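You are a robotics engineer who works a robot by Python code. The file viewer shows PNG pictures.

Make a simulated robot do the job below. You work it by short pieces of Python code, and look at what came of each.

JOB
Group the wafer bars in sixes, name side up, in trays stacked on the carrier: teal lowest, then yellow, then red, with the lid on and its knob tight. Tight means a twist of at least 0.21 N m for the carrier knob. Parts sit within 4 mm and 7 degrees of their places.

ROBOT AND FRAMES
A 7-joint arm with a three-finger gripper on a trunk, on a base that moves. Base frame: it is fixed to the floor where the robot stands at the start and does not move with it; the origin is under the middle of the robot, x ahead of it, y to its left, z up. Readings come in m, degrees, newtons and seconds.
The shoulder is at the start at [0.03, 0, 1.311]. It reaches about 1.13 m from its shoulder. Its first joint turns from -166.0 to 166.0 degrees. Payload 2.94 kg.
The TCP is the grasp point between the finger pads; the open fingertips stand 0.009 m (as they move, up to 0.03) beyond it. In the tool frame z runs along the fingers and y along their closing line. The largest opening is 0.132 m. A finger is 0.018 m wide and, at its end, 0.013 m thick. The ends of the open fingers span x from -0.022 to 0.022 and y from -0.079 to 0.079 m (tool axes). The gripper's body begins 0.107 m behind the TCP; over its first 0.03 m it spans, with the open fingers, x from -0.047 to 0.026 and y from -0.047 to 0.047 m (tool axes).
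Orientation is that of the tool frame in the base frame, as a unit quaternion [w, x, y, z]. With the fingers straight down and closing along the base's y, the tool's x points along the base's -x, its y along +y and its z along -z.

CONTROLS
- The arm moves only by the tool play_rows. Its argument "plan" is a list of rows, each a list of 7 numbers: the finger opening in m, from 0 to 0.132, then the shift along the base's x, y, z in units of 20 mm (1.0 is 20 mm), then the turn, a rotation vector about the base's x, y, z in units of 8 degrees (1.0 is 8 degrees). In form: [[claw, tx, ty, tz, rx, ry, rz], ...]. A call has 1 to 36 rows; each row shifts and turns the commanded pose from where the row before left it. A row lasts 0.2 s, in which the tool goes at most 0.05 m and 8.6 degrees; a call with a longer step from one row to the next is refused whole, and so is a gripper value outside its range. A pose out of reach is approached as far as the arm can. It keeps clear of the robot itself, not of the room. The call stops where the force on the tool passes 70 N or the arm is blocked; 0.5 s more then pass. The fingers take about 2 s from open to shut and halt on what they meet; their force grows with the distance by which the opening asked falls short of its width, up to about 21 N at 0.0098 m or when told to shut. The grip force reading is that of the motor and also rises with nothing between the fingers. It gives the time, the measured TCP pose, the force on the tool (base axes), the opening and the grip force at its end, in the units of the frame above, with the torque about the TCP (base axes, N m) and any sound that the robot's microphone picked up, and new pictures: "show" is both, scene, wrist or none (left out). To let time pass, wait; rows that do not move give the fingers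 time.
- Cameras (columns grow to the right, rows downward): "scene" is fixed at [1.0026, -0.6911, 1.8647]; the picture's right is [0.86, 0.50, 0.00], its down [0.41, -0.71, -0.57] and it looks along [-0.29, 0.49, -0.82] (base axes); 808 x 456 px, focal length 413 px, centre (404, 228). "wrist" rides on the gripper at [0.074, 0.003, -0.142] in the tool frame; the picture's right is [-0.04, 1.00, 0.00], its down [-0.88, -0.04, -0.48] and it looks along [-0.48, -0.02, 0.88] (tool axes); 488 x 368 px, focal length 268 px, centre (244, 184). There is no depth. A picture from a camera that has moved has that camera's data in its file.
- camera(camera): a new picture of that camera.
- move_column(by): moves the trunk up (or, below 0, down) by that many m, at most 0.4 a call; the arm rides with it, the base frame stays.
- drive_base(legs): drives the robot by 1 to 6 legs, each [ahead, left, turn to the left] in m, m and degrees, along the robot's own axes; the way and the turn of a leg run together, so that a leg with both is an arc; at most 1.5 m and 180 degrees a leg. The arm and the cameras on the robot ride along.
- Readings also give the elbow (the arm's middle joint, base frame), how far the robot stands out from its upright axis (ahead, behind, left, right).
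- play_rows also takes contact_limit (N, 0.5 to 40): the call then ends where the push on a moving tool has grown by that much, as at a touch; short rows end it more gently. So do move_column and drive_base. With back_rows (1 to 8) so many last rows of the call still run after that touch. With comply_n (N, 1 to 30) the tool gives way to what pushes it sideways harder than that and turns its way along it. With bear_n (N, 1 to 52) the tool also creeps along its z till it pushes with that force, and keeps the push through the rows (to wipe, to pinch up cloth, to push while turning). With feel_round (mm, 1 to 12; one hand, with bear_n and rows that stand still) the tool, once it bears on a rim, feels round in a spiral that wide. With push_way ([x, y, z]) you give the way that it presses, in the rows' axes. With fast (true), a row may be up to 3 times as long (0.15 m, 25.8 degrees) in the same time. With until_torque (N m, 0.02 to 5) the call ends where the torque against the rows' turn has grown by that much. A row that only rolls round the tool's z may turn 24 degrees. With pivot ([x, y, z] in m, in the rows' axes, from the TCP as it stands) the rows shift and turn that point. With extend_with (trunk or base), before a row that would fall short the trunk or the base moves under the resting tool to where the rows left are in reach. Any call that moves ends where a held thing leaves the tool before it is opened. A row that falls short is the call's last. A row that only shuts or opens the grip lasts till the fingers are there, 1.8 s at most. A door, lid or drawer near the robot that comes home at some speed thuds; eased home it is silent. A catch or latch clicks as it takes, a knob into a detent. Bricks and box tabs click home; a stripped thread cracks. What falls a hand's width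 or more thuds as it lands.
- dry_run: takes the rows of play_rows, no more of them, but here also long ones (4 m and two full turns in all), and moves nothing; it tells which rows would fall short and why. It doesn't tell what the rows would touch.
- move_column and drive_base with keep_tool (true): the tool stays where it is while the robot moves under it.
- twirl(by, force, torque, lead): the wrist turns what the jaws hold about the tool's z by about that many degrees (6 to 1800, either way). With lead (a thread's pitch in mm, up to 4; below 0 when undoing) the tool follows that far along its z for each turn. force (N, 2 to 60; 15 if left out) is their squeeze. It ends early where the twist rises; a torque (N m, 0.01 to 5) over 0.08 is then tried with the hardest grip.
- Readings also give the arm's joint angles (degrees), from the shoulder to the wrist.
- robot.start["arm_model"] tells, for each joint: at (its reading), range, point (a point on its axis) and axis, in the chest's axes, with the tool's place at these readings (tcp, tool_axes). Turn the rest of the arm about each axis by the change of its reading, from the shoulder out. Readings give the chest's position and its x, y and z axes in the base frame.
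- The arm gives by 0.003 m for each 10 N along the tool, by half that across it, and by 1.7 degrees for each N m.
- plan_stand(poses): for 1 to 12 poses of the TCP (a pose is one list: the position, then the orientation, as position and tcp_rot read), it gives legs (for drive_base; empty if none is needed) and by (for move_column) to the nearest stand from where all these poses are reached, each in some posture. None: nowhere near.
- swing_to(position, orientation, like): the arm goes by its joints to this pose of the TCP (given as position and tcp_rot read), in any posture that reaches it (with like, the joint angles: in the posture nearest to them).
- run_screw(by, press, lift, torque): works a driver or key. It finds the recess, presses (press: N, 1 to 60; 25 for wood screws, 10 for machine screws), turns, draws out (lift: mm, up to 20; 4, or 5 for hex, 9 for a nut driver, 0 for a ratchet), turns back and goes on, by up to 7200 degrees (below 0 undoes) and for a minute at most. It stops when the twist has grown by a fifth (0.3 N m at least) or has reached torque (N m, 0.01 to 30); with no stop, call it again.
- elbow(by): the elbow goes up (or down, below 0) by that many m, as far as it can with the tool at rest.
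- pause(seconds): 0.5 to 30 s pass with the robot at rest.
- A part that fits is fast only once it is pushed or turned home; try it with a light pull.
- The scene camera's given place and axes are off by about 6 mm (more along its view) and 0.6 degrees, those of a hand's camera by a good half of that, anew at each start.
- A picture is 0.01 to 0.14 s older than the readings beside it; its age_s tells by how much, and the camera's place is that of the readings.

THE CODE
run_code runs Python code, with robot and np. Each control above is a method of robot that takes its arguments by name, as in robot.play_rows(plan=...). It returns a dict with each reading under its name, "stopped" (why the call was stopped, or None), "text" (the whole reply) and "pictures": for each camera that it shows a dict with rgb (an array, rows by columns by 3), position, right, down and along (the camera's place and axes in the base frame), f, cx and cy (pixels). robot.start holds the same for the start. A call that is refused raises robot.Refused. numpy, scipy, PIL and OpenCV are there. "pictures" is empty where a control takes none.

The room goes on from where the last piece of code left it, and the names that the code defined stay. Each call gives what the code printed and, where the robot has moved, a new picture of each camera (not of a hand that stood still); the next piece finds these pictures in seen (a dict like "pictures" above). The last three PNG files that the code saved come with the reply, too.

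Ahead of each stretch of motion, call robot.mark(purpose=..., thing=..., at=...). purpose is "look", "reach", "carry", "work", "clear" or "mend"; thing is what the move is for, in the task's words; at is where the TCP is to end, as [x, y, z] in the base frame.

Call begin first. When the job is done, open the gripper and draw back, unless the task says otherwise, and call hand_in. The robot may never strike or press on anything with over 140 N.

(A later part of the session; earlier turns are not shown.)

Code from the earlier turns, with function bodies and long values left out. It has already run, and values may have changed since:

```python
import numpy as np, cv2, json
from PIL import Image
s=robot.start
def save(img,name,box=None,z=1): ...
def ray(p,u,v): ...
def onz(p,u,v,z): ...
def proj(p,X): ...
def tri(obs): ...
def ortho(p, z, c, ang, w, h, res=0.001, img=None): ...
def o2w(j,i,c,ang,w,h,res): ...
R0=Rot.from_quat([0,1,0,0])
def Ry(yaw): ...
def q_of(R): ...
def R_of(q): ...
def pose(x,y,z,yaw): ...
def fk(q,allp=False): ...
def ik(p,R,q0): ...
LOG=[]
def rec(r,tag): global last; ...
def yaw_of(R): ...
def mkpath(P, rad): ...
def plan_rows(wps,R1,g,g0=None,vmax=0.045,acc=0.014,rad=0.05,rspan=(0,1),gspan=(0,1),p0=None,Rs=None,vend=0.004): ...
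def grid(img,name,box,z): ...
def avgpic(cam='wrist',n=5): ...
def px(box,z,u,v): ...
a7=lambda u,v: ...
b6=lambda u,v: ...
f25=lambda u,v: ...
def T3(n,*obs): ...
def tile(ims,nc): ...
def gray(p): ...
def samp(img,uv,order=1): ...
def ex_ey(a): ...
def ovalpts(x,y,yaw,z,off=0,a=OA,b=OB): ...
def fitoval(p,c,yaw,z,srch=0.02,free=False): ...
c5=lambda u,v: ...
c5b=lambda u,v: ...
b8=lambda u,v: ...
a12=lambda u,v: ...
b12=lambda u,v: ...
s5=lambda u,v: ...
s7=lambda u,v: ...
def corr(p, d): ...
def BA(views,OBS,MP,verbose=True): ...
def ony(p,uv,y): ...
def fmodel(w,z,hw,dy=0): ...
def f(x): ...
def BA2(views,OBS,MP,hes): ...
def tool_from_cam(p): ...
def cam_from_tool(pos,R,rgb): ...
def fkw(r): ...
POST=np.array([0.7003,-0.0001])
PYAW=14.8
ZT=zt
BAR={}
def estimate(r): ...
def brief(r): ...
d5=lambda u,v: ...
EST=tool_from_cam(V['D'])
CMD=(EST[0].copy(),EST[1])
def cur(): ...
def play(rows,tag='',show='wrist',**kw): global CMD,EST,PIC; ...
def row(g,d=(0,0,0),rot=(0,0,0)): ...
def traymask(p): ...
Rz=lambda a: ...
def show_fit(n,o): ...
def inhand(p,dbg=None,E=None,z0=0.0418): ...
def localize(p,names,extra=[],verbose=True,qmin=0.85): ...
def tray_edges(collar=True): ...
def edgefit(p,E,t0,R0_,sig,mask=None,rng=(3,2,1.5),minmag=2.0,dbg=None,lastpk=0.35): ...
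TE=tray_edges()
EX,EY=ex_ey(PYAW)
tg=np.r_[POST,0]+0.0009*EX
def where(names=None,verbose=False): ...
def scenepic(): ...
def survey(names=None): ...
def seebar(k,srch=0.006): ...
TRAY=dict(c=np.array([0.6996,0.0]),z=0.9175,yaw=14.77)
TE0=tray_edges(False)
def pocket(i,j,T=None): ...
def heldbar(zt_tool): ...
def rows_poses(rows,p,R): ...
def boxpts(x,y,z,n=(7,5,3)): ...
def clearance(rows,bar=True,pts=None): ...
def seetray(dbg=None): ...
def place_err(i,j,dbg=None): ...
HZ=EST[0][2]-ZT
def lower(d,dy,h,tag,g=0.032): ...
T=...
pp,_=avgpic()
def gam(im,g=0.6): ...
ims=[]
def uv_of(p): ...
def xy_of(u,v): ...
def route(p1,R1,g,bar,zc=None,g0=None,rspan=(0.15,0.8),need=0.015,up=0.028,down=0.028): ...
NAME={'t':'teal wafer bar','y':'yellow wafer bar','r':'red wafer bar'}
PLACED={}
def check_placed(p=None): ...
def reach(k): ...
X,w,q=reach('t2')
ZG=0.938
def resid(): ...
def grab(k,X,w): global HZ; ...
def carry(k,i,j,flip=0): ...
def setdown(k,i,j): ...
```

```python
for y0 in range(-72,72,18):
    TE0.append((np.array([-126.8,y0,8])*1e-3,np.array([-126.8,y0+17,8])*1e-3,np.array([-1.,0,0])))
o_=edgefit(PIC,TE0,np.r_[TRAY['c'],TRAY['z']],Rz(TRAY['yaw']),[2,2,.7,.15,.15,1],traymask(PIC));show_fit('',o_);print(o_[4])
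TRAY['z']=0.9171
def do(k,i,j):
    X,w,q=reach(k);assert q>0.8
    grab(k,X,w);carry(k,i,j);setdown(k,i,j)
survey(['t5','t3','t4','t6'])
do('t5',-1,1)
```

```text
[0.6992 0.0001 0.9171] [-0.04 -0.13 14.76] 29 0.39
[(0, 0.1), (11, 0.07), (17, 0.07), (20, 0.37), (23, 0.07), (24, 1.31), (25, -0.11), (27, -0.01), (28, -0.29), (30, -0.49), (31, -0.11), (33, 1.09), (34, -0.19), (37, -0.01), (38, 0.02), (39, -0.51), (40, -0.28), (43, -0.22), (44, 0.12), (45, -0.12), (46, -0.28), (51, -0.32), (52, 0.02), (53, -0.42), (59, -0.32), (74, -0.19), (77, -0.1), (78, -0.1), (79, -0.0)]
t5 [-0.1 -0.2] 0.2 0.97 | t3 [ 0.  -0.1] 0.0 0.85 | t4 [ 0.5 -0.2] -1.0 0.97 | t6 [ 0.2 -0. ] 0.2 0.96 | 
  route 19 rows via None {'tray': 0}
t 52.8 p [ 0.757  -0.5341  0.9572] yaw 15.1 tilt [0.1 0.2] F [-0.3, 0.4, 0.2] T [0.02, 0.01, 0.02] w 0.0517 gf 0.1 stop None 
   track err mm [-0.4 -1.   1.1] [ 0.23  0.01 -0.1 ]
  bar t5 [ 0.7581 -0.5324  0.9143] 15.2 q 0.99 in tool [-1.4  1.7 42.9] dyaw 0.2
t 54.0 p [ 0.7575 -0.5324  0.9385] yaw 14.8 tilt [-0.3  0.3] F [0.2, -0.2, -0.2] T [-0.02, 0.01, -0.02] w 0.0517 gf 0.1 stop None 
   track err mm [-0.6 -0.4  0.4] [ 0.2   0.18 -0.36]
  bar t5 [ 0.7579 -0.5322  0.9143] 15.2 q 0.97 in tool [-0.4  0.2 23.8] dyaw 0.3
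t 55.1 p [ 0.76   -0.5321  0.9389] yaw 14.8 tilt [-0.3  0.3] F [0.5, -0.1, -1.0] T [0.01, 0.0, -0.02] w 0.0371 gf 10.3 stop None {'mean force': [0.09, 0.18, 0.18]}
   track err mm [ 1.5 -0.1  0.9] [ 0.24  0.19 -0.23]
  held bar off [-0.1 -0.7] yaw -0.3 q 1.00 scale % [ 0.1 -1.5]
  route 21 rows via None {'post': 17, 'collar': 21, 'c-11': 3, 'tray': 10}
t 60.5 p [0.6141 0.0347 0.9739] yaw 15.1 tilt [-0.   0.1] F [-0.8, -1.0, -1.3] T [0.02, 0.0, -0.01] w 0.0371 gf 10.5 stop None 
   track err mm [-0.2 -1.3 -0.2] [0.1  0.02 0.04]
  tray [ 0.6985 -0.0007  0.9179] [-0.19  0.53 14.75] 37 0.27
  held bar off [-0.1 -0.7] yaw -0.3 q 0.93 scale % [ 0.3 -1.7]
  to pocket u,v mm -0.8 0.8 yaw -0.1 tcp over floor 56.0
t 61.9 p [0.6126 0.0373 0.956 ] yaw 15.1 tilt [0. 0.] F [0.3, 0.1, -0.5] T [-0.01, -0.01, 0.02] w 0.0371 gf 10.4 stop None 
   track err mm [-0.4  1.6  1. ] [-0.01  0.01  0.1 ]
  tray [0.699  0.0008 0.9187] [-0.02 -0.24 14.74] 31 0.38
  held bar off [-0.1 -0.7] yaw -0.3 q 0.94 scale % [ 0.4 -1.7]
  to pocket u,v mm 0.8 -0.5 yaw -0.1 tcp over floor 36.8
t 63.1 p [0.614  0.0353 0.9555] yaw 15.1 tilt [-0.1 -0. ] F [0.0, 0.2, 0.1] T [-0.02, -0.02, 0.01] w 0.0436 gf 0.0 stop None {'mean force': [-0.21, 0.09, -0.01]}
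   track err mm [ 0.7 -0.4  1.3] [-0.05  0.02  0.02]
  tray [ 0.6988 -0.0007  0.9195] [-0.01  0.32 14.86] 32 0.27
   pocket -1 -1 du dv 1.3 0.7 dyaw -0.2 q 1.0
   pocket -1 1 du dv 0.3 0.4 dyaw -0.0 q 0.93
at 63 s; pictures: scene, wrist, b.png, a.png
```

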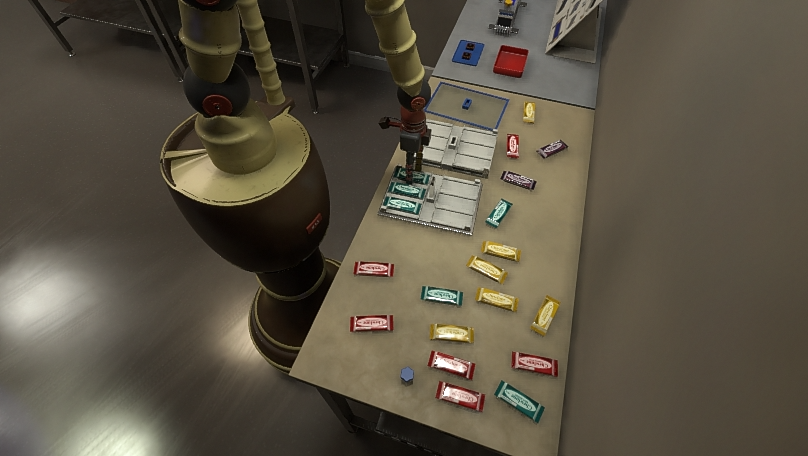

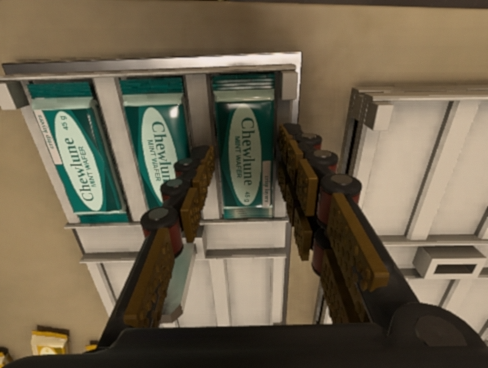

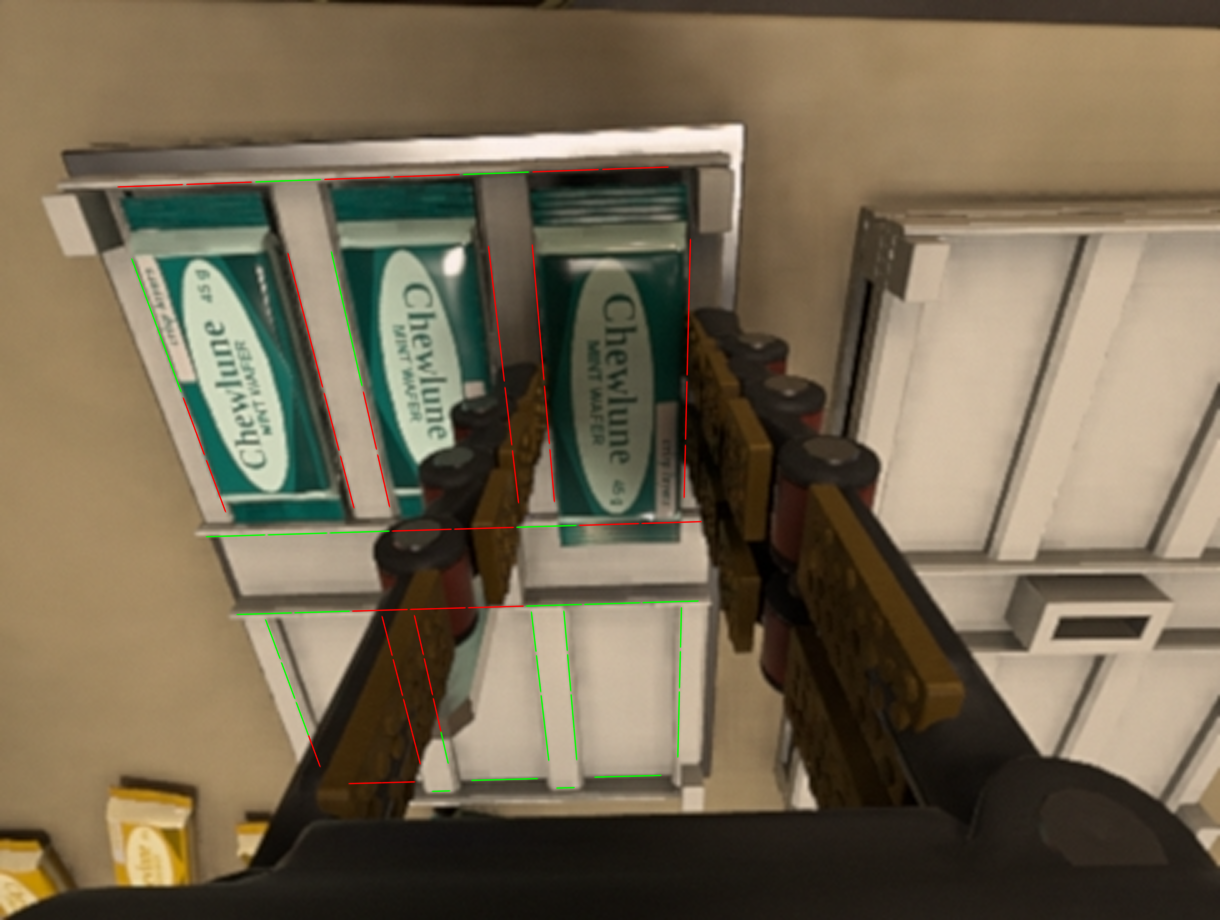

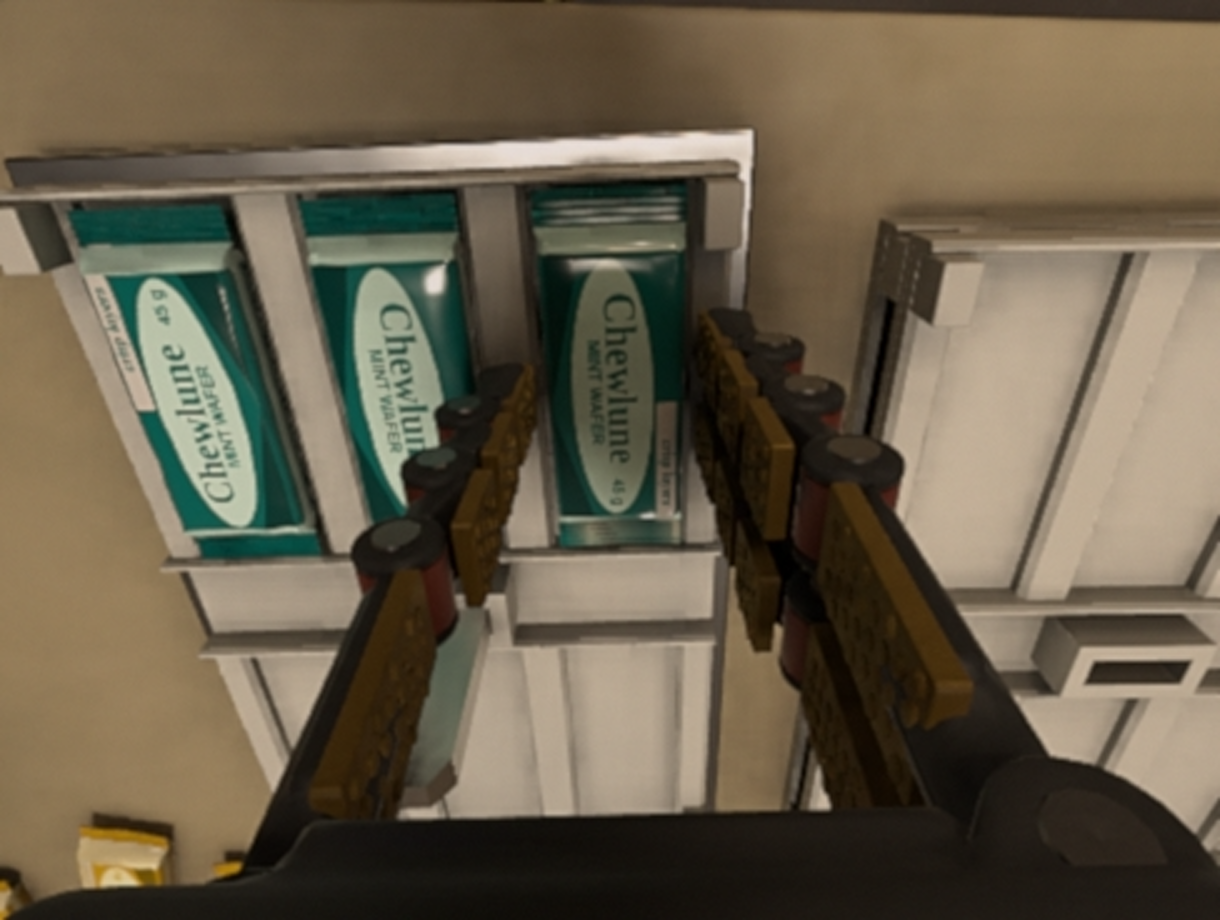

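```python
def route(p1,R1,g,bar,zc=None,g0=None,rspan=(0.15,0.8),need=0.015,up=0.028,down=0.028):
    p0=cur()[0];zc0=zc or TRAY['z']+0.095
    a,b=uv_of(p0),uv_of(p1);best=None
    cands=[(None,zc0)]+[(None,z) for z in (1.065,1.08) if z>zc0]
    for (m,o) in ((a,b),(b,a)):
        if abs(m[0])<0.1 and abs(m[1])<0.08:
            for dv in (0.06,0.09,0.12):
                for du in (0,0.01,0.025): cands.append((xy_of(m[0]+np.sign(m[0])*du,np.sign(o[1])*dv),zc0))
    for via,zc in cands:
        w=[(p0[0],p0[1],zc)]+([] if via is None else [(via[0],via[1],zc)])+[(p1[0],p1[1],zc),p1]
        rad=[(min(0.07,zc-p0[2]-0.025),0.07)]+([] if via is None else [(0.08,0.08)])+[(0.07,min(0.07,zc-p1[2]-0.012))]
        rows=plan_rows(w,R1,g,g0=g0,gspan=(0.15,1),rad=rad,rspan=rspan,acc=0.009,vend=0.0015)
        cl=clearance(rows,bar);L=sum(np.linalg.norm(x[1:4]) for x in rows)
        sc=L+max(0,need*1e3-cl['post'])*10
        if best is None or sc<best[0]: best=(sc,rows,cl,via,zc)
    cl=best[2];print('  route',len(best[1]),'rows zc',round(best[4],3),'via',None if best[3] is None else uv_of(best[3]).round(3),{k:v for k,v in cl.items() if v<30})
    assert cl['post']>=need*1e3-3
    dr=robot.dry_run(plan=best[1])['text']
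    assert dr.startswith('every row is in reach'),dr
    return best[1]
do('t4',1,1)
```

```text
route 18 rows zc 1.065 via None {'post': 22, 'stack': 20, 'c-11': 14, 'tray': 0}
t 67.0 p [0.8928 0.0549 0.9556] yaw 84.8 tilt [-0.1  0.2] F [-0.3, 0.4, 0.0] T [-0.06, 0.0, -0.04] w 0.0515 gf 0.1 stop None 
   track err mm [ 0.   2.7 -0.7] [ 0.26  0.07 -0.1 ]
  bar t4 [0.8924 0.0539 0.9143] 85.0 q 0.86 in tool [ 0.9  0.3 41. ] dyaw 0.2
t 68.3 p [0.894  0.0519 0.9383] yaw 85.4 tilt [0.  0.2] F [0.4, -0.5, 0.0] T [0.0, -0.02, -0.03] w 0.0515 gf 0.1 stop None 
   track err mm [ 1.1 -1.  -0.1] [ 0.12 -0.01  0.24]
  bar t4 [0.8925 0.0522 0.9143] 85.1 q 0.82 in tool [ 0.4  1.  23.8] dyaw -0.3
t 69.5 p [0.894  0.0521 0.9383] yaw 85.4 tilt [-0.1  0.1] F [0.7, -0.1, -0.8] T [-0.02, -0.04, -0.01] w 0.0368 gf 10.2 stop None {'mean force': [-0.19, 0.32, -0.21]}
   track err mm [ 0.8 -0.5 -0.1] [0.01 0.06 0.17]
  held bar off [-0.8 -0.6] yaw -0.2 q 0.83 scale % [ 0.6 -2.2]
  route 15 rows zc 1.012 via None {'post': 28, 'collar': 20, 'stack': 28, 'c11': 3, 'tray': 10}
t 73.0 p [0.7558 0.0743 0.9751] yaw 15.2 tilt [-0.1 -0.1] F [0.4, 0.7, 0.8] T [0.02, -0.02, 0.02] w 0.0368 gf 11.1 stop None 
   track err mm [-1.   0.8  0.3] [-0.17  0.07  0.12]
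  tray [0.6994 0.0013 0.9183] [-0.03  0.49 14.56] 27 0.58
  held bar off [-0.9 -0.7] yaw -0.3 q 0.93 scale % [ 0.7 -2. ]
  to pocket u,v mm 1.2 0.2 yaw -0.2 tcp over floor 56.0
t 74.8 p [0.7562 0.0754 0.9548] yaw 14.6 tilt [-0.1 -0.2] F [-0.4, -0.3, -1.3] T [0.02, -0.07, 0.04] w 0.0368 gf 10.6 stop stopped in row 5: the force on the tool changed by as much as was asked; the commanded pose now lies on the row's line, as far along as the tool got {'stopped in row 5': "the force on the tool changed by as much as was asked; the commanded pose now lies on the row's line, as far along as the tool got"}
  tray [0.7003 0.0012 0.9173] [-0.35  0.18 14.72] 25 0.26
  held bar off [-0.8 -0.7] yaw -0.3 q 0.93 scale % [ 0.9 -2. ]
  to pocket u,v mm 1.1 -0.6 yaw 0.4 tcp over floor 37.3
t 75.9 p [0.7597 0.0743 0.9533] yaw 14.6 tilt [-0.2 -0.3] F [-2.4, 0.3, 2.9] T [0.05, 0.0, 0.06] w 0.0368 gf 10.5 stop stopped in row 1: the force on the tool changed by as much as was asked; the commanded pose now lies on the row's line, as far along as the tool got {'stopped in row 1': "the force on the tool changed by as much as was asked; the commanded pose now lies on the row's line, as far along as the tool got"}
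  tray [0.7008 0.0006 0.9163] [-0.37  0.31 14.56] 24 0.23
  held bar off [-0.8 -0.7] yaw -0.3 q 0.93 scale % [ 0.9 -2. ]
  to pocket u,v mm -0.6 -0.1 yaw 0.3 tcp over floor 36.8
t 77.7 p [0.7591 0.075  0.9548] yaw 14.6 tilt [-0.3 -0.4] F [-0.5, 0.1, -0.3] T [0.0, 0.02, 0.03] w 0.0438 gf 0.1 stop None {'mean force': [-0.11, -0.32, -0.04]}
   track err mm [0.4 0.6 1.3] [-0.12  0.04 -0.04]
  tray [0.6998 0.0011 0.9178] [ 0.   -0.03 14.65] 19 0.16
   pocket 1 1 du dv 1.8 0.3 dyaw -0.4 q 0.94
at 78 s; pictures: scene, wrist, b.png, a.png
```

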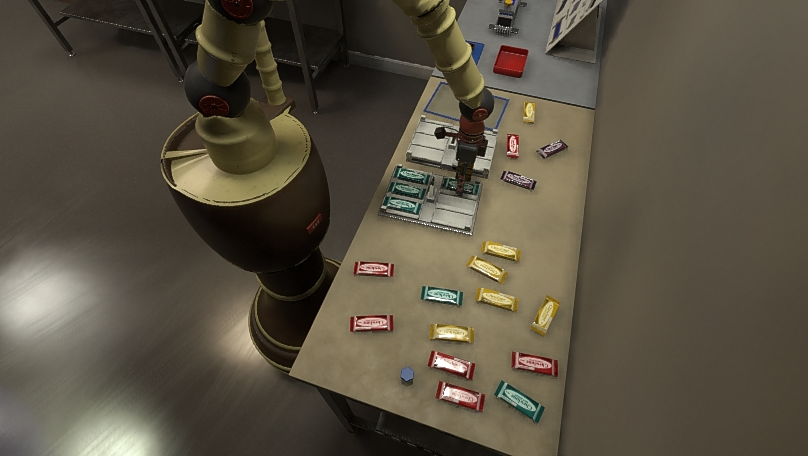

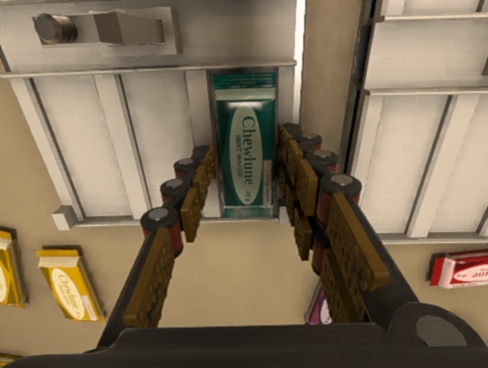

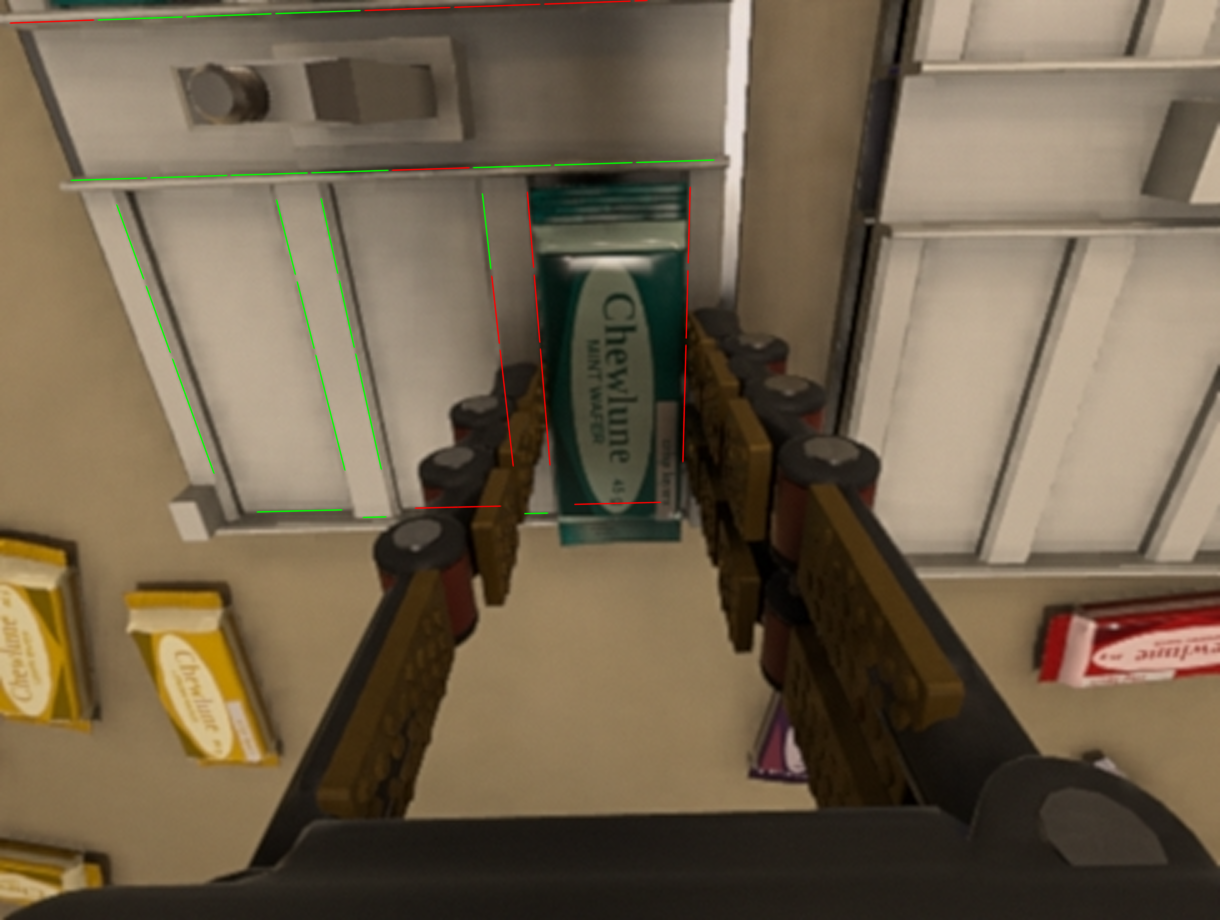

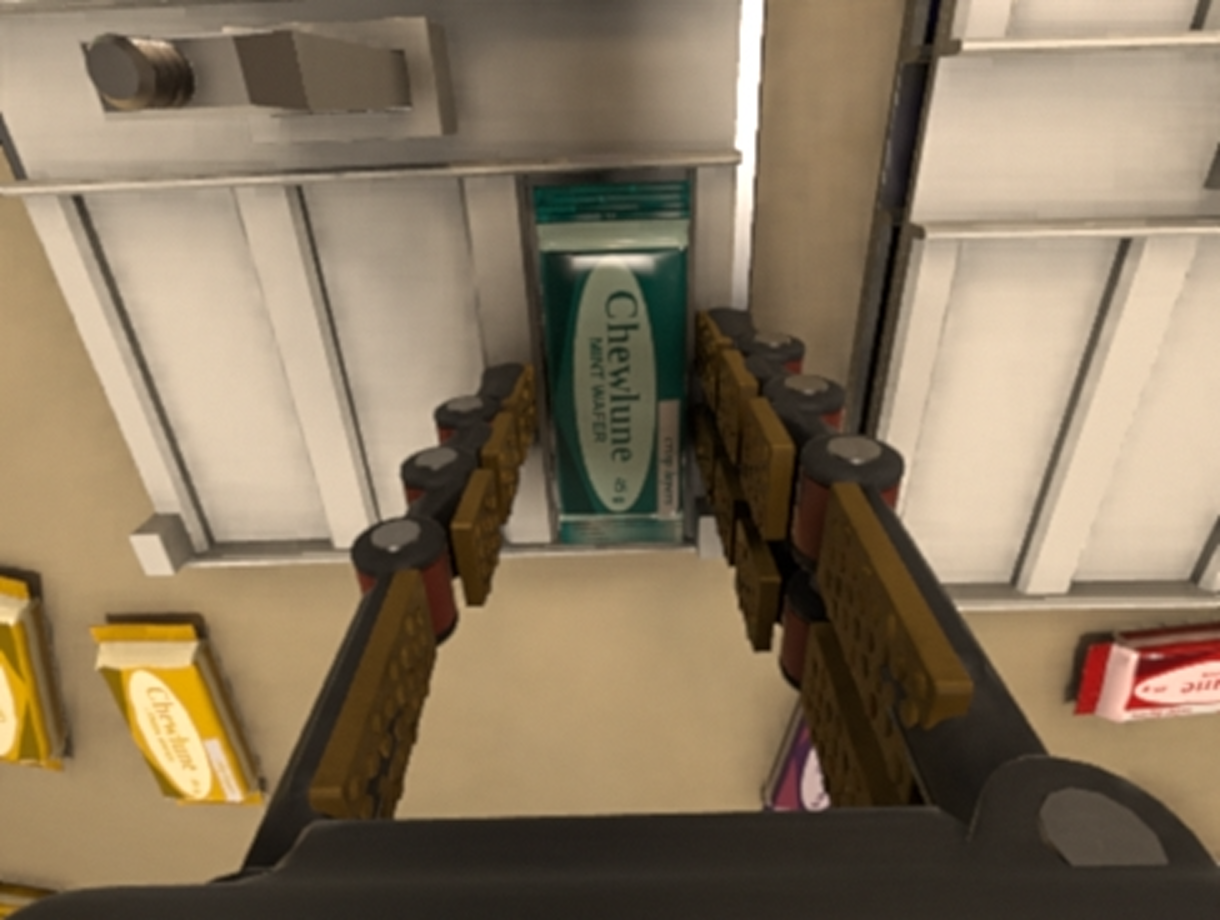

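```python
def lower(d,dy,h,tag,g=0.032):
    dz=0.0372-h;n=max(3,int(np.ceil(-dz/0.0048)))
    rows=[row(g,np.array(d)*(0.7 if k==0 else 0.3 if k==1 else 0)+[0,0,dz/n],(0,0,dy if k==0 else 0)) for k in range(n)]
    return play(rows,tag,contact_limit=3)
def brief(r):
    p,R=np.array(r['position']),R_of(r['tcp_rot'])
    z=R.as_matrix()[:,2]
    print('t',r['time'],'p',p,'yaw %.1f'%yaw_of(R),'tilt',np.degrees(z[:2]).round(1),'F',r['ft_force'],'T',r['torque'],'w',r['grip_width'],'gf',r['grip_force'],'stop',r['stopped'] and r['stopped'][:70],{k:v for k,v in r.items() if k not in s and k!='pictures' and not k.startswith(('joints allow','stopped'))} or '')
def setdown(k,i,j):
    d,dy,h=place_err(i,j);dy=(dy+90)%180-90
    assert np.linalg.norm(d)<0.006 and abs(dy)<3
    e=resid();r=lower(d+np.r_[e[:2],0],dy,h-e[2],k+' low')
    d,dy,h=place_err(i,j);dy=(dy+90)%180-90
    assert h<0.0392 and abs(d@EX)<0.0017 and abs(d@EY)<0.0017
    release(k,i,j)
def release(k,i,j):
    robot.mark(purpose='clear',thing=NAME[k[0]],at=[EST[0][0],EST[0][1],TRAY['z']+0.08])
    r=play([row(0.044),row(0.044)],k+' rel');PLACED[(i,j)]=k
    check_placed();save(PIC['rgb'],'a.png',None,2)
do('t6',1,0)
```

```text
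route 21 rows zc 1.012 via None {'stack': 17, 'c11': 13, 'tray': 0}
t 83.1 p [ 1.1234 -0.399   0.9529] yaw -4.0 tilt [ 0.2 -0.2] F [-0.4, 0.0, -0.9] T [0.0, -0.01, -0.02] w 0.0519 gf 0.0 stop None 
   track err mm [-2.  -0.6 -2.9] [-0.17 -0.24 -0.06]
  bar t6 [ 1.1263 -0.3965  0.9143] -4.1 q 0.99 in tool [-2.4  2.6 38.9] dyaw -0.0
t 84.3 p [ 1.1252 -0.3979  0.94  ] yaw -4.0 tilt [ 0.2 -0.1] F [-0.6, -0.8, -0.4] T [0.0, -0.01, 0.02] w 0.0519 gf 0.2 stop None 
   track err mm [-1.7 -1.7  0.8] [-0.07 -0.15 -0.02]
  bar t6 [ 1.1257 -0.3971  0.9143] -3.9 q 1.0 in tool [-0.5  1.1 25.2] dyaw 0.1
t 85.5 p [ 1.1268 -0.3969  0.9399] yaw -4.0 tilt [ 0.2 -0.2] F [-0.7, -0.8, 1.2] T [-0.01, 0.04, 0.02] w 0.0369 gf 9.9 stop None {'mean force': [-0.04, 0.08, 0.06]}
   track err mm [ 0.5 -0.1  1. ] [-0.11 -0.04  0.01]
  held bar off [-0.4  0.8] yaw -0.2 q 0.96 scale % [-0.5 -1.2]
  route 20 rows zc 1.012 via None {'post': 16, 'collar': 10, 'tray': 3}
t 90.6 p [0.7692 0.0178 0.9686] yaw 15.3 tilt [0.2 0.3] F [0.2, -0.2, -0.2] T [0.0, 0.0, 0.01] w 0.0369 gf 10.2 stop None 
   track err mm [-1.6 -0.5  1.5] [ 0.27 -0.12  0.27]
  tray [0.7007 0.0009 0.9178] [ 0.    0.02 14.78] 15 0.2
  held bar off [-0.4  0.8] yaw -0.2 q 0.97 scale % [-0.6 -0.7]
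  to pocket u,v mm 2.9 0.6 yaw -0.2 tcp over floor 50.8
t 92.1 p [0.7711 0.0177 0.9557] yaw 14.7 tilt [-0.1  0.2] F [-1.3, 0.1, 1.8] T [-0.05, 0.03, 0.0] w 0.0369 gf 10.5 stop stopped in row 3: the force on the tool changed by as much as was aske 
  tray [0.7001 0.0005 0.9178] [ 0.02  0.02 14.68] 13 0.35
  held bar off [-0.4  0.8] yaw -0.2 q 0.97 scale % [-0.4 -0.5]
  to pocket u,v mm 0.2 0.4 yaw 0.2 tcp over floor 37.5
t 92.8 p [0.7715 0.0187 0.9536] yaw 14.7 tilt [-0.1  0.2] F [0.1, 0.9, -0.1] T [-0.01, 0.0, -0.03] w 0.0433 gf 0.0 stop None {'mean force': [-0.1, 0.21, 0.46]}
   track err mm [ 0.1  0.7 -1.6] [-0.01 -0.01  0.06]
  tray [0.7009 0.0011 0.9169] [-0.07  0.17 14.72] 15 0.19
   pocket 1 0 du dv -0.3 -0.3 dyaw -0.1 q 0.97
at 93 s; pictures: scene, wrist, a.png
```

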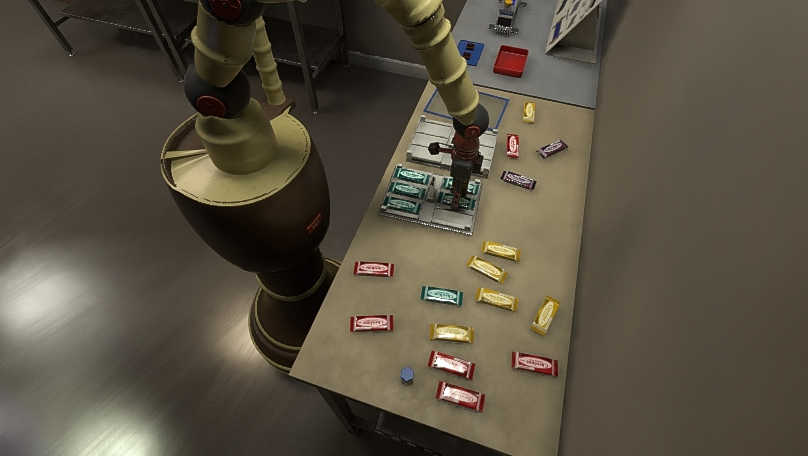

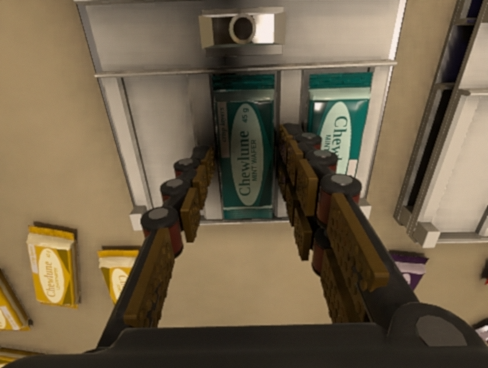

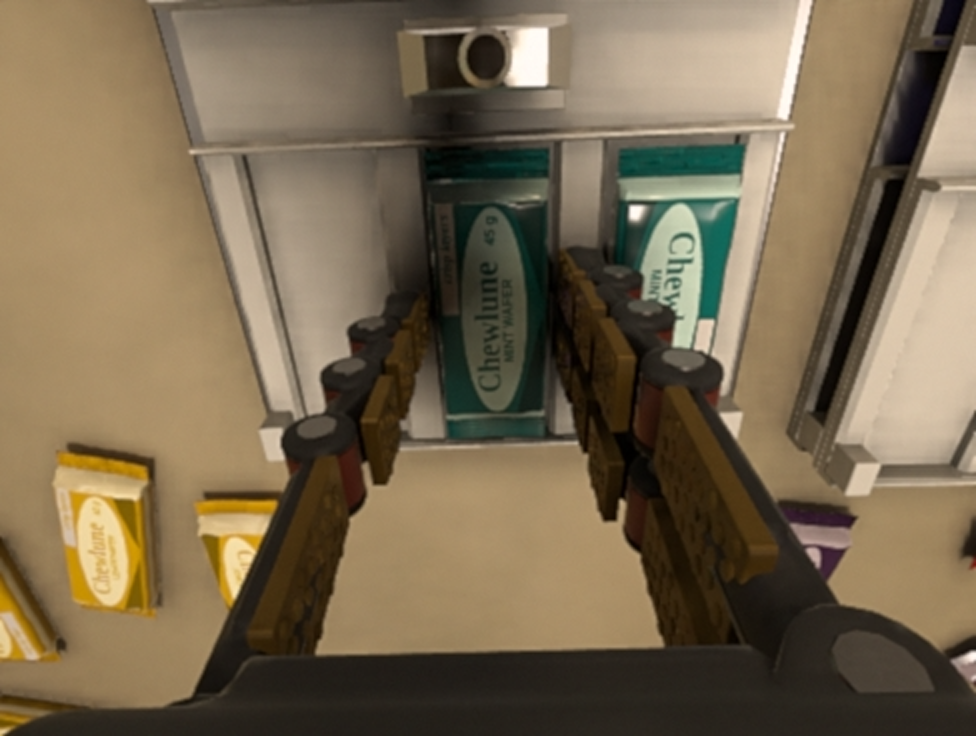

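```python
TRAY['c']=np.array([0.7001,0.0004]);TRAY['z']=0.9174
do('t3',1,-1)
sp=scenepic()
save(sp['rgb'],'b.png',(360,90,520,250),6)
# second tray from pictures already taken
for l in LOG:
    if l['tag'] in ('t5 hover','t5 rel','t4 hover','t4 rel','tray1 over','tray1 in'):
        for z0 in (0.928,):
            o_=edgefit(l['cam'],TE,np.array([0.6622,0.2148,z0]),Rz(13.7),[4,4,2,.2,.2,2],traymask(l['cam']),rng=(4,2,1.5));show_fit(l['tag'],o_)
```

```text
route 14 rows zc 1.012 via None {'tray': 0}
t 96.7 p [ 0.8698 -0.2574  0.9573] yaw 20.3 tilt [ 0.2 -0.1] F [0.2, 0.2, -0.6] T [-0.02, 0.01, 0.0] w 0.0516 gf 0.1 stop None 
   track err mm [3.4 2.2 1.1] [ 0.   -0.2   0.18]
  bar t3 [ 0.8675 -0.258   0.9143] 20.2 q 0.99 in tool [ 2.2  0.1 42.8] dyaw -0.0
t 97.9 p [ 0.8672 -0.2572  0.9373] yaw 20.3 tilt [0.2 0. ] F [0.9, -0.2, -0.3] T [0.03, -0.03, 0.01] w 0.0516 gf 0.1 stop None 
   track err mm [ 0.5  1.4 -0.5] [-0.01 -0.17  0.15]
  bar t3 [ 0.8664 -0.2581  0.9143] 20.3 q 0.96 in tool [ 1.3 -0.7 23. ] dyaw 0.0
t 99.1 p [ 0.8681 -0.2578  0.9374] yaw 20.3 tilt [ 0.2 -0.1] F [0.6, -0.3, 0.5] T [0.0, 0.02, 0.0] w 0.0368 gf 10.5 stop None {'mean force': [0.03, -0.06, -0.12]}
   track err mm [ 0.8  0.5 -0.4] [-0.09 -0.11  0.11]
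  held bar off [-0.6  0.8] yaw -0.0 q 0.99 scale % [-0.2 -1.1]
  route 13 rows zc 1.012 via None {'post': 28, 'collar': 20, 'c1-1': 4, 'tray': 10}
t 102.0 p [ 0.7849 -0.0343  0.9745] yaw 15.1 tilt [-0.1  0.2] F [-0.6, 0.5, -0.9] T [-0.02, -0.01, 0.0] w 0.0368 gf 10.6 stop None 
   track err mm [-0.9  1.1  0. ] [0.17 0.17 0.29]
  tray [0.7006 0.0012 0.9178] [ 0.03 -0.04 14.75] 14 0.19
  held bar off [-0.5  0.8] yaw -0.1 q 0.99 scale % [-0.2 -1.1]
  to pocket u,v mm 1.2 -0.8 yaw -0.3 tcp over floor 56.6
t 103.4 p [ 0.7868 -0.0356  0.9564] yaw 14.6 tilt [-0.2  0.1] F [0.8, -0.2, -0.7] T [0.0, 0.0, 0.05] w 0.0368 gf 9.8 stop None 
   track err mm [ 0.  -0.9  0.8] [ 0.01  0.18 -0.07]
  tray [0.7007 0.0004 0.9176] [ 0.05  0.02 14.73] 15 0.33
  held bar off [-0.6  0.8] yaw -0.1 q 0.99 scale % [-0.2 -1.2]
  to pocket u,v mm 0.1 0.4 yaw 0.2 tcp over floor 38.2
t 104.6 p [ 0.7864 -0.0353  0.9562] yaw 14.6 tilt [-0.   0.1] F [-0.4, 1.3, 0.3] T [0.04, 0.03, -0.02] w 0.0437 gf 0.1 stop None {'mean force': [-0.14, 0.15, -0.28]}
   track err mm [-0.1 -0.2  0.1] [ 0.09 -0.12 -0.02]
  tray [0.701  0.0008 0.9172] [ 0.03  0.06 14.7 ] 13 0.28
   pocket 1 1 du dv 0.9 0.5 dyaw -0.5 q 1.0
   pocket 1 -1 du dv 0.5 -0.1 dyaw -0.2 q 0.97
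tray1 over [0.6622 0.2141 0.9275] [ 0.11  0.32 13.7 ] 45 0.15
tray1 in [0.6625 0.214  0.9272] [ 0.06  0.19 13.75] 33 0.2
t5 hover [0.6617 0.2126 0.9277] [-0.11  0.06 13.75] 26 0.23
t5 rel [0.6621 0.2126 0.9289] [-0.02  0.06 13.62] 17 0.11
t4 hover [0.6623 0.2141 0.9291] [ 0.05  0.64 13.94] 22 0.48
t4 rel [0.663  0.2144 0.928 ] [ 0.03  0.19 13.89] 19 0.48
at 105 s; pictures: scene, wrist, a.png, b.png
```

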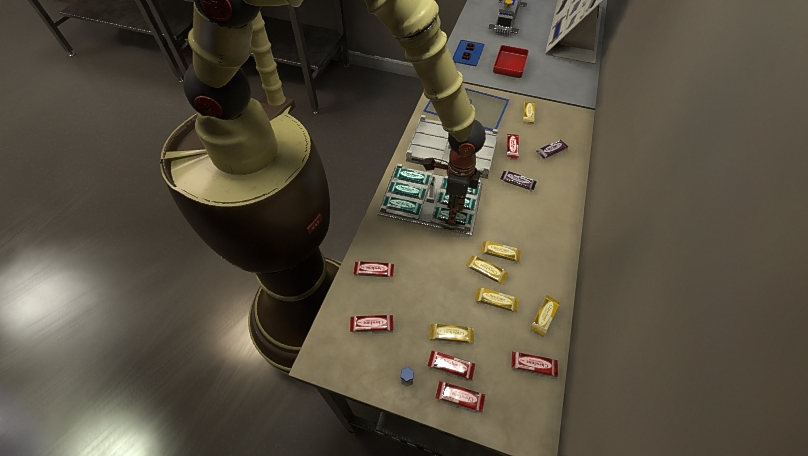

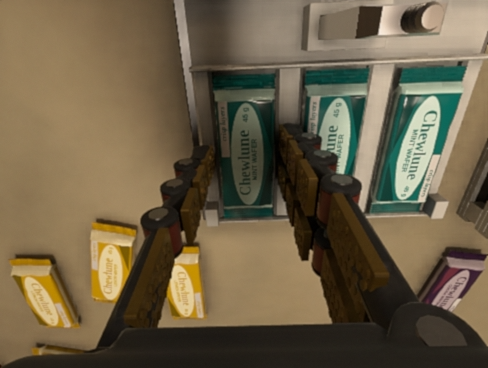

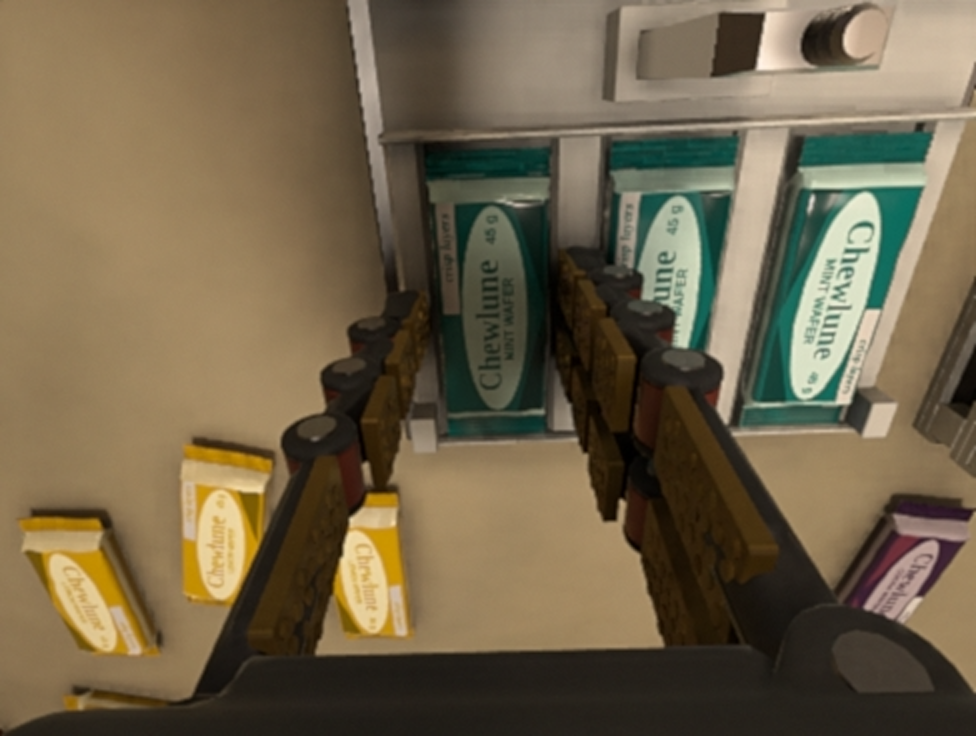

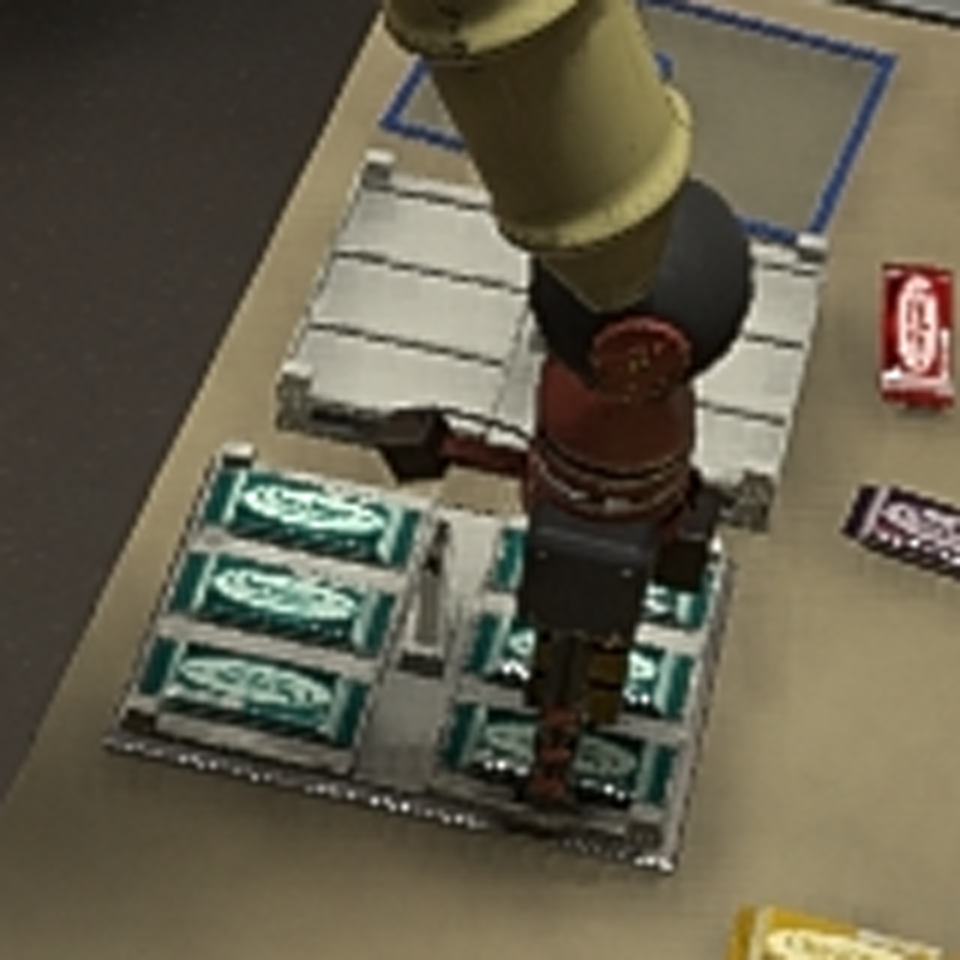

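```python
def tray_grab(zf,name):
    c=np.array([0.6625,0.2145])
    robot.mark(purpose='reach',thing=name,at=[c[0],c[1],zf+0.0412])
    r=play(route(np.r_[c,zf+0.058],Ry(13.7),0.056,False,g0=0.044,need=0.02,zc=max(TRAY['z'],zf)+0.095),name+' pre')
    o_=edgefit(PIC,TE,np.r_[c,zf],Rz(13.7),[4,4,1.5,.2,.2,2],traymask(PIC),rng=(4,2,1.5),dbg='a.png');show_fit('tray',o_)
    assert o_[2]>30 and o_[3]<0.45
    d=o_[0]+[0,0,0.0414]+0.0005*EX-EST[0]+resid();dz=d[2];d[2]=0;dy=o_[1].as_euler('xyz',degrees=True)[2]-yaw_of(EST[1]);g=0.056
    r=play([row(g,d*.6+[0,0,dz*0.25],(0,0,dy)),row(g,d*.4+[0,0,dz*0.3]),row(g,(0,0,dz*0.3)),row(g,(0,0,dz*0.15))],name+' down',contact_limit=3)
    ht,hR=inhand(PIC);print(ht)
    assert abs(ht[0])<0.003 and abs(ht[1])<0.003 and ht[2]<0.043
    r=play([row(0.0),row(0.0)],name+' grip');assert 0.039<r['grip_width']<0.044
    ht,hR=inhand(PIC,'a.png');print(ht.round(4),(R0*hR).as_euler('xyz',degrees=True).round(2))
    return ht,hR
ht,hR=tray_grab(0.928,'second tray')
sp=scenepic();save(sp['rgb'],'b.png',(360,140,510,250),7)
for ij in PLACED:
    P=pocket(*ij);X,w,q,_=fitoval(sp,P,PYAW,TRAY['z']+0.0125,0.004);print(ij,round((X-P)@EX*1e3,1),round((X-P)@EY*1e3,1),round(w-PYAW,1),round(q,2))
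```

```text
route 14 rows zc 1.023 via None {'post': 24, 'stack': 9, 'c1-1': 15, 'tray': 0}
t 107.8 p [0.6604 0.2144 0.9832] yaw 13.6 tilt [ 0.2 -0.3] F [0.8, 0.5, 0.2] T [0.0, 0.0, 0.03] w 0.0553 gf 0.1 stop None 
   track err mm [-1.6 -0.2 -2.4] [-0.24 -0.13 -0.14]
tray [0.6606 0.2148 0.9271] [-0.08  0.19 13.59] 45 0.26
t 109.1 p [0.6609 0.2163 0.9676] yaw 13.6 tilt [ 0.2 -0.3] F [-0.8, -0.2, -0.2] T [0.01, 0.0, 0.0] w 0.0553 gf 0.1 stop None 
   track err mm [-0.5  0.7 -1.3] [-0.19 -0.1  -0.1 ]
held [0.6614 0.2156 0.9275] [-0.14  0.22 13.61] 44 0.22
[-0.00036276 -0.00003549  0.0402766 ]
t 110.5 p [0.6614 0.2165 0.9678] yaw 13.8 tilt [ 0.2 -0.1] F [-0.3, 1.0, -0.4] T [0.12, 0.06, 0.05] w 0.042 gf 20.9 stop None {'mean force': [0.12, -0.06, 0.48]}
   track err mm [ 0.3  0.9 -0.4] [ 0.12 -0.15  0.08]
held [0.6614 0.216  0.9277] [-0.21  0.13 13.63] 43 0.33
[0.0004 0.     0.0406] [-0.15  0.35 -0.1 ]
(-1, -1) 0.1 0.1 -0.4 0.99
(-1, 0) 0.2 -0.7 -0.9 1.0
(-1, 1) -0.1 -0.1 -0.6 1.0
(1, 1) 1.5 -0.2 -1.0 1.0
(1, 0) -0.1 0.1 -0.6 0.99
(1, -1) 1.1 -0.4 -1.0 1.0
at 111 s; pictures: scene, wrist, a.png, b.png
```

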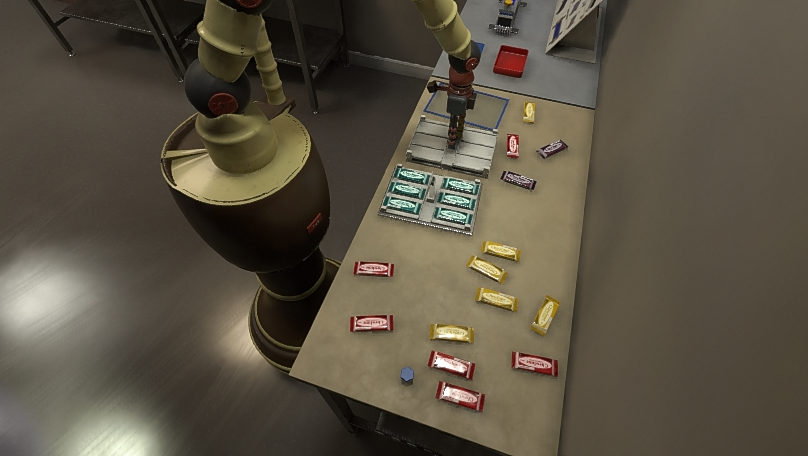

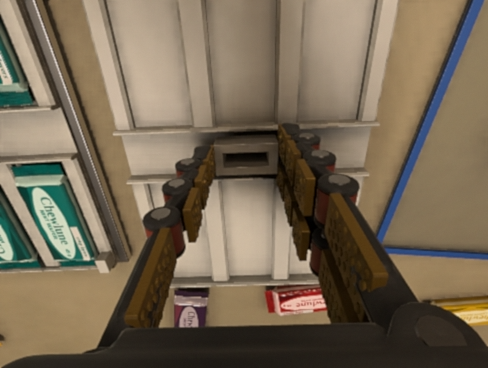

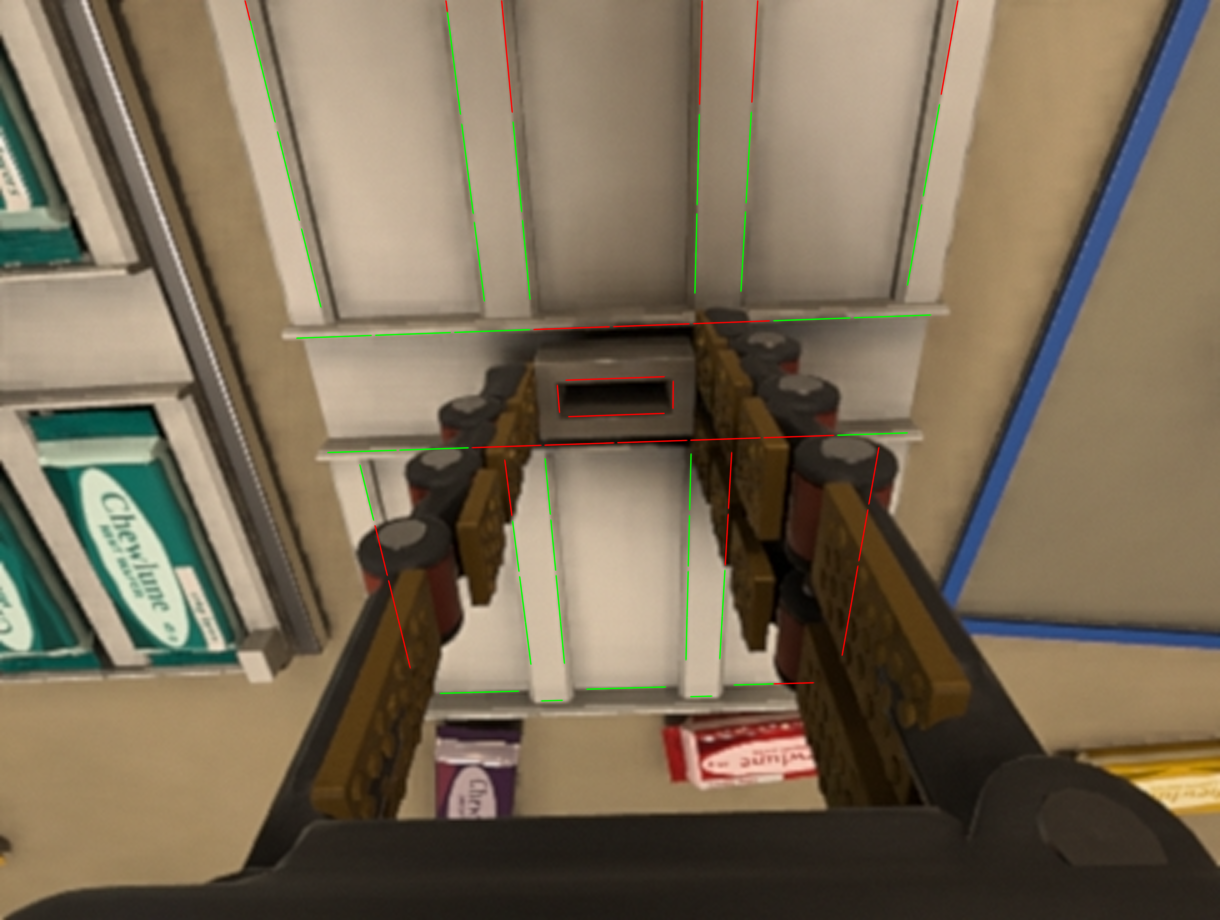

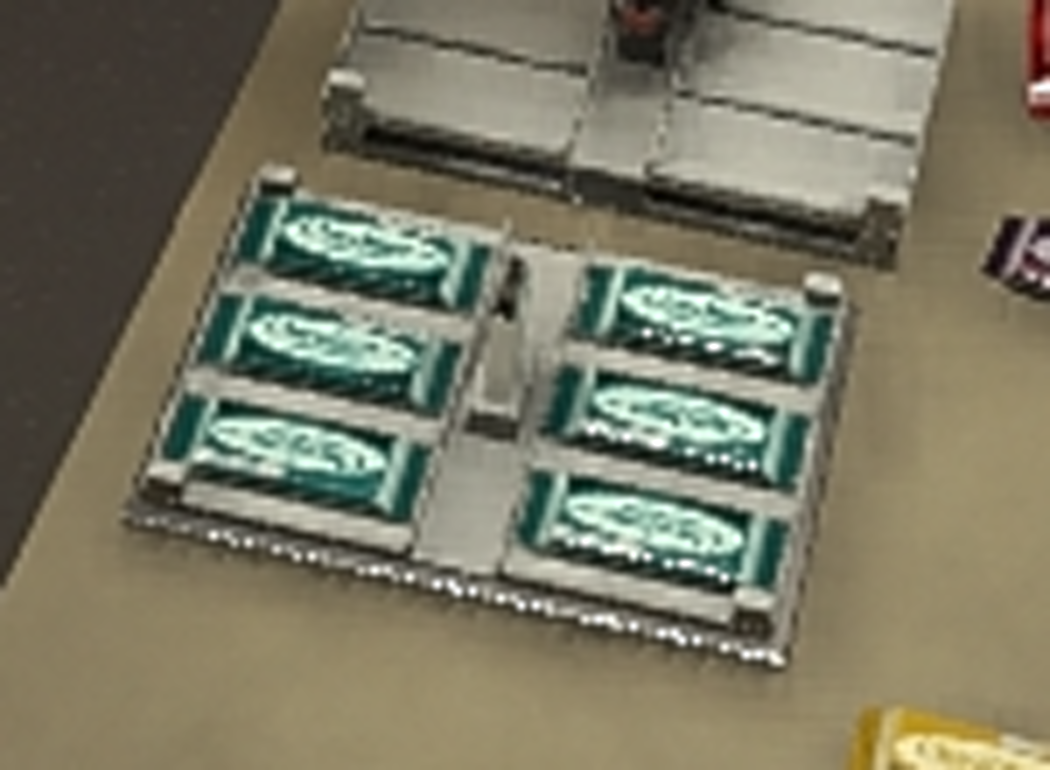

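```python
def tray_carry(ht,hR,name,zend):
    global tg,tyaw
    tg=np.array([0.69955,-0.0001,0])+ht[0]*EX-ht[1]*EY;tyaw=14.8-(R0*hR).as_euler('xyz',degrees=True)[2]
    robot.mark(purpose='carry',thing=name+' onto the carrier',at=[tg[0],tg[1],zend])
    p0=cur()[0]
    rows=plan_rows([(p0[0],p0[1],1.078),(tg[0],tg[1],1.078),(tg[0],tg[1],1.056)],Ry(tyaw),0.0,vmax=0.035,acc=0.007,rad=[(0.06,0.07),(0.06,0.016)],vend=0.0015,rspan=(0.2,0.8))
    r=play(rows,name+' over');assert not r['stopped']
    ht2,hR2=inhand(PIC);print(ht2.round(4),(R0*hR2).as_euler('xyz',degrees=True).round(2))
    assert np.linalg.norm(ht2-ht)<0.001
    return where(verbose=True)
tp,tR,e=tray_carry(ht,hR,'second tray',0.9795)
print('cmd err',(CMD[0]-tg)@EX,(CMD[0]-tg)@EY,'est err',(EST[0]-tg)@EX,(EST[0]-tg)@EY)
```

```text
t 113.8 p [0.7008 0.0004 1.0566] yaw 14.8 tilt [0. 0.] F [0.3, 0.5, -2.9] T [-0.01, -0.02, 0.0] w 0.042 gf 20.5 stop None 
   track err mm [0.9 0.  0.6] [-0.02  0.   -0.1 ]
held [ 0.7005 -0.      1.016 ] [-0.13  0.35 14.71] 43 0.32
[0.0002 0.     0.0405] [-0.11  0.34 -0.1 ]
   r6 [0.7 1.8] 0.0 0.99
   y2 [1.1 1. ] 0.2 1.0
   y3 [1.1 1. ] -0.2 1.0
  loc shift [-0.4 -0.8 -0.3] [-0.48 -0.5   0.01  0.05 -0.06  0.03]
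  at [ 0.7004 -0.0008  1.0562] yaw 14.75 err uv [ 0.3 -0.8]
cmd err 0.00025248903338341024 -5.786467254749892e-05 est err 0.0008416301112778915 -0.0001928822418249566
at 114 s; pictures: scene, wrist
```

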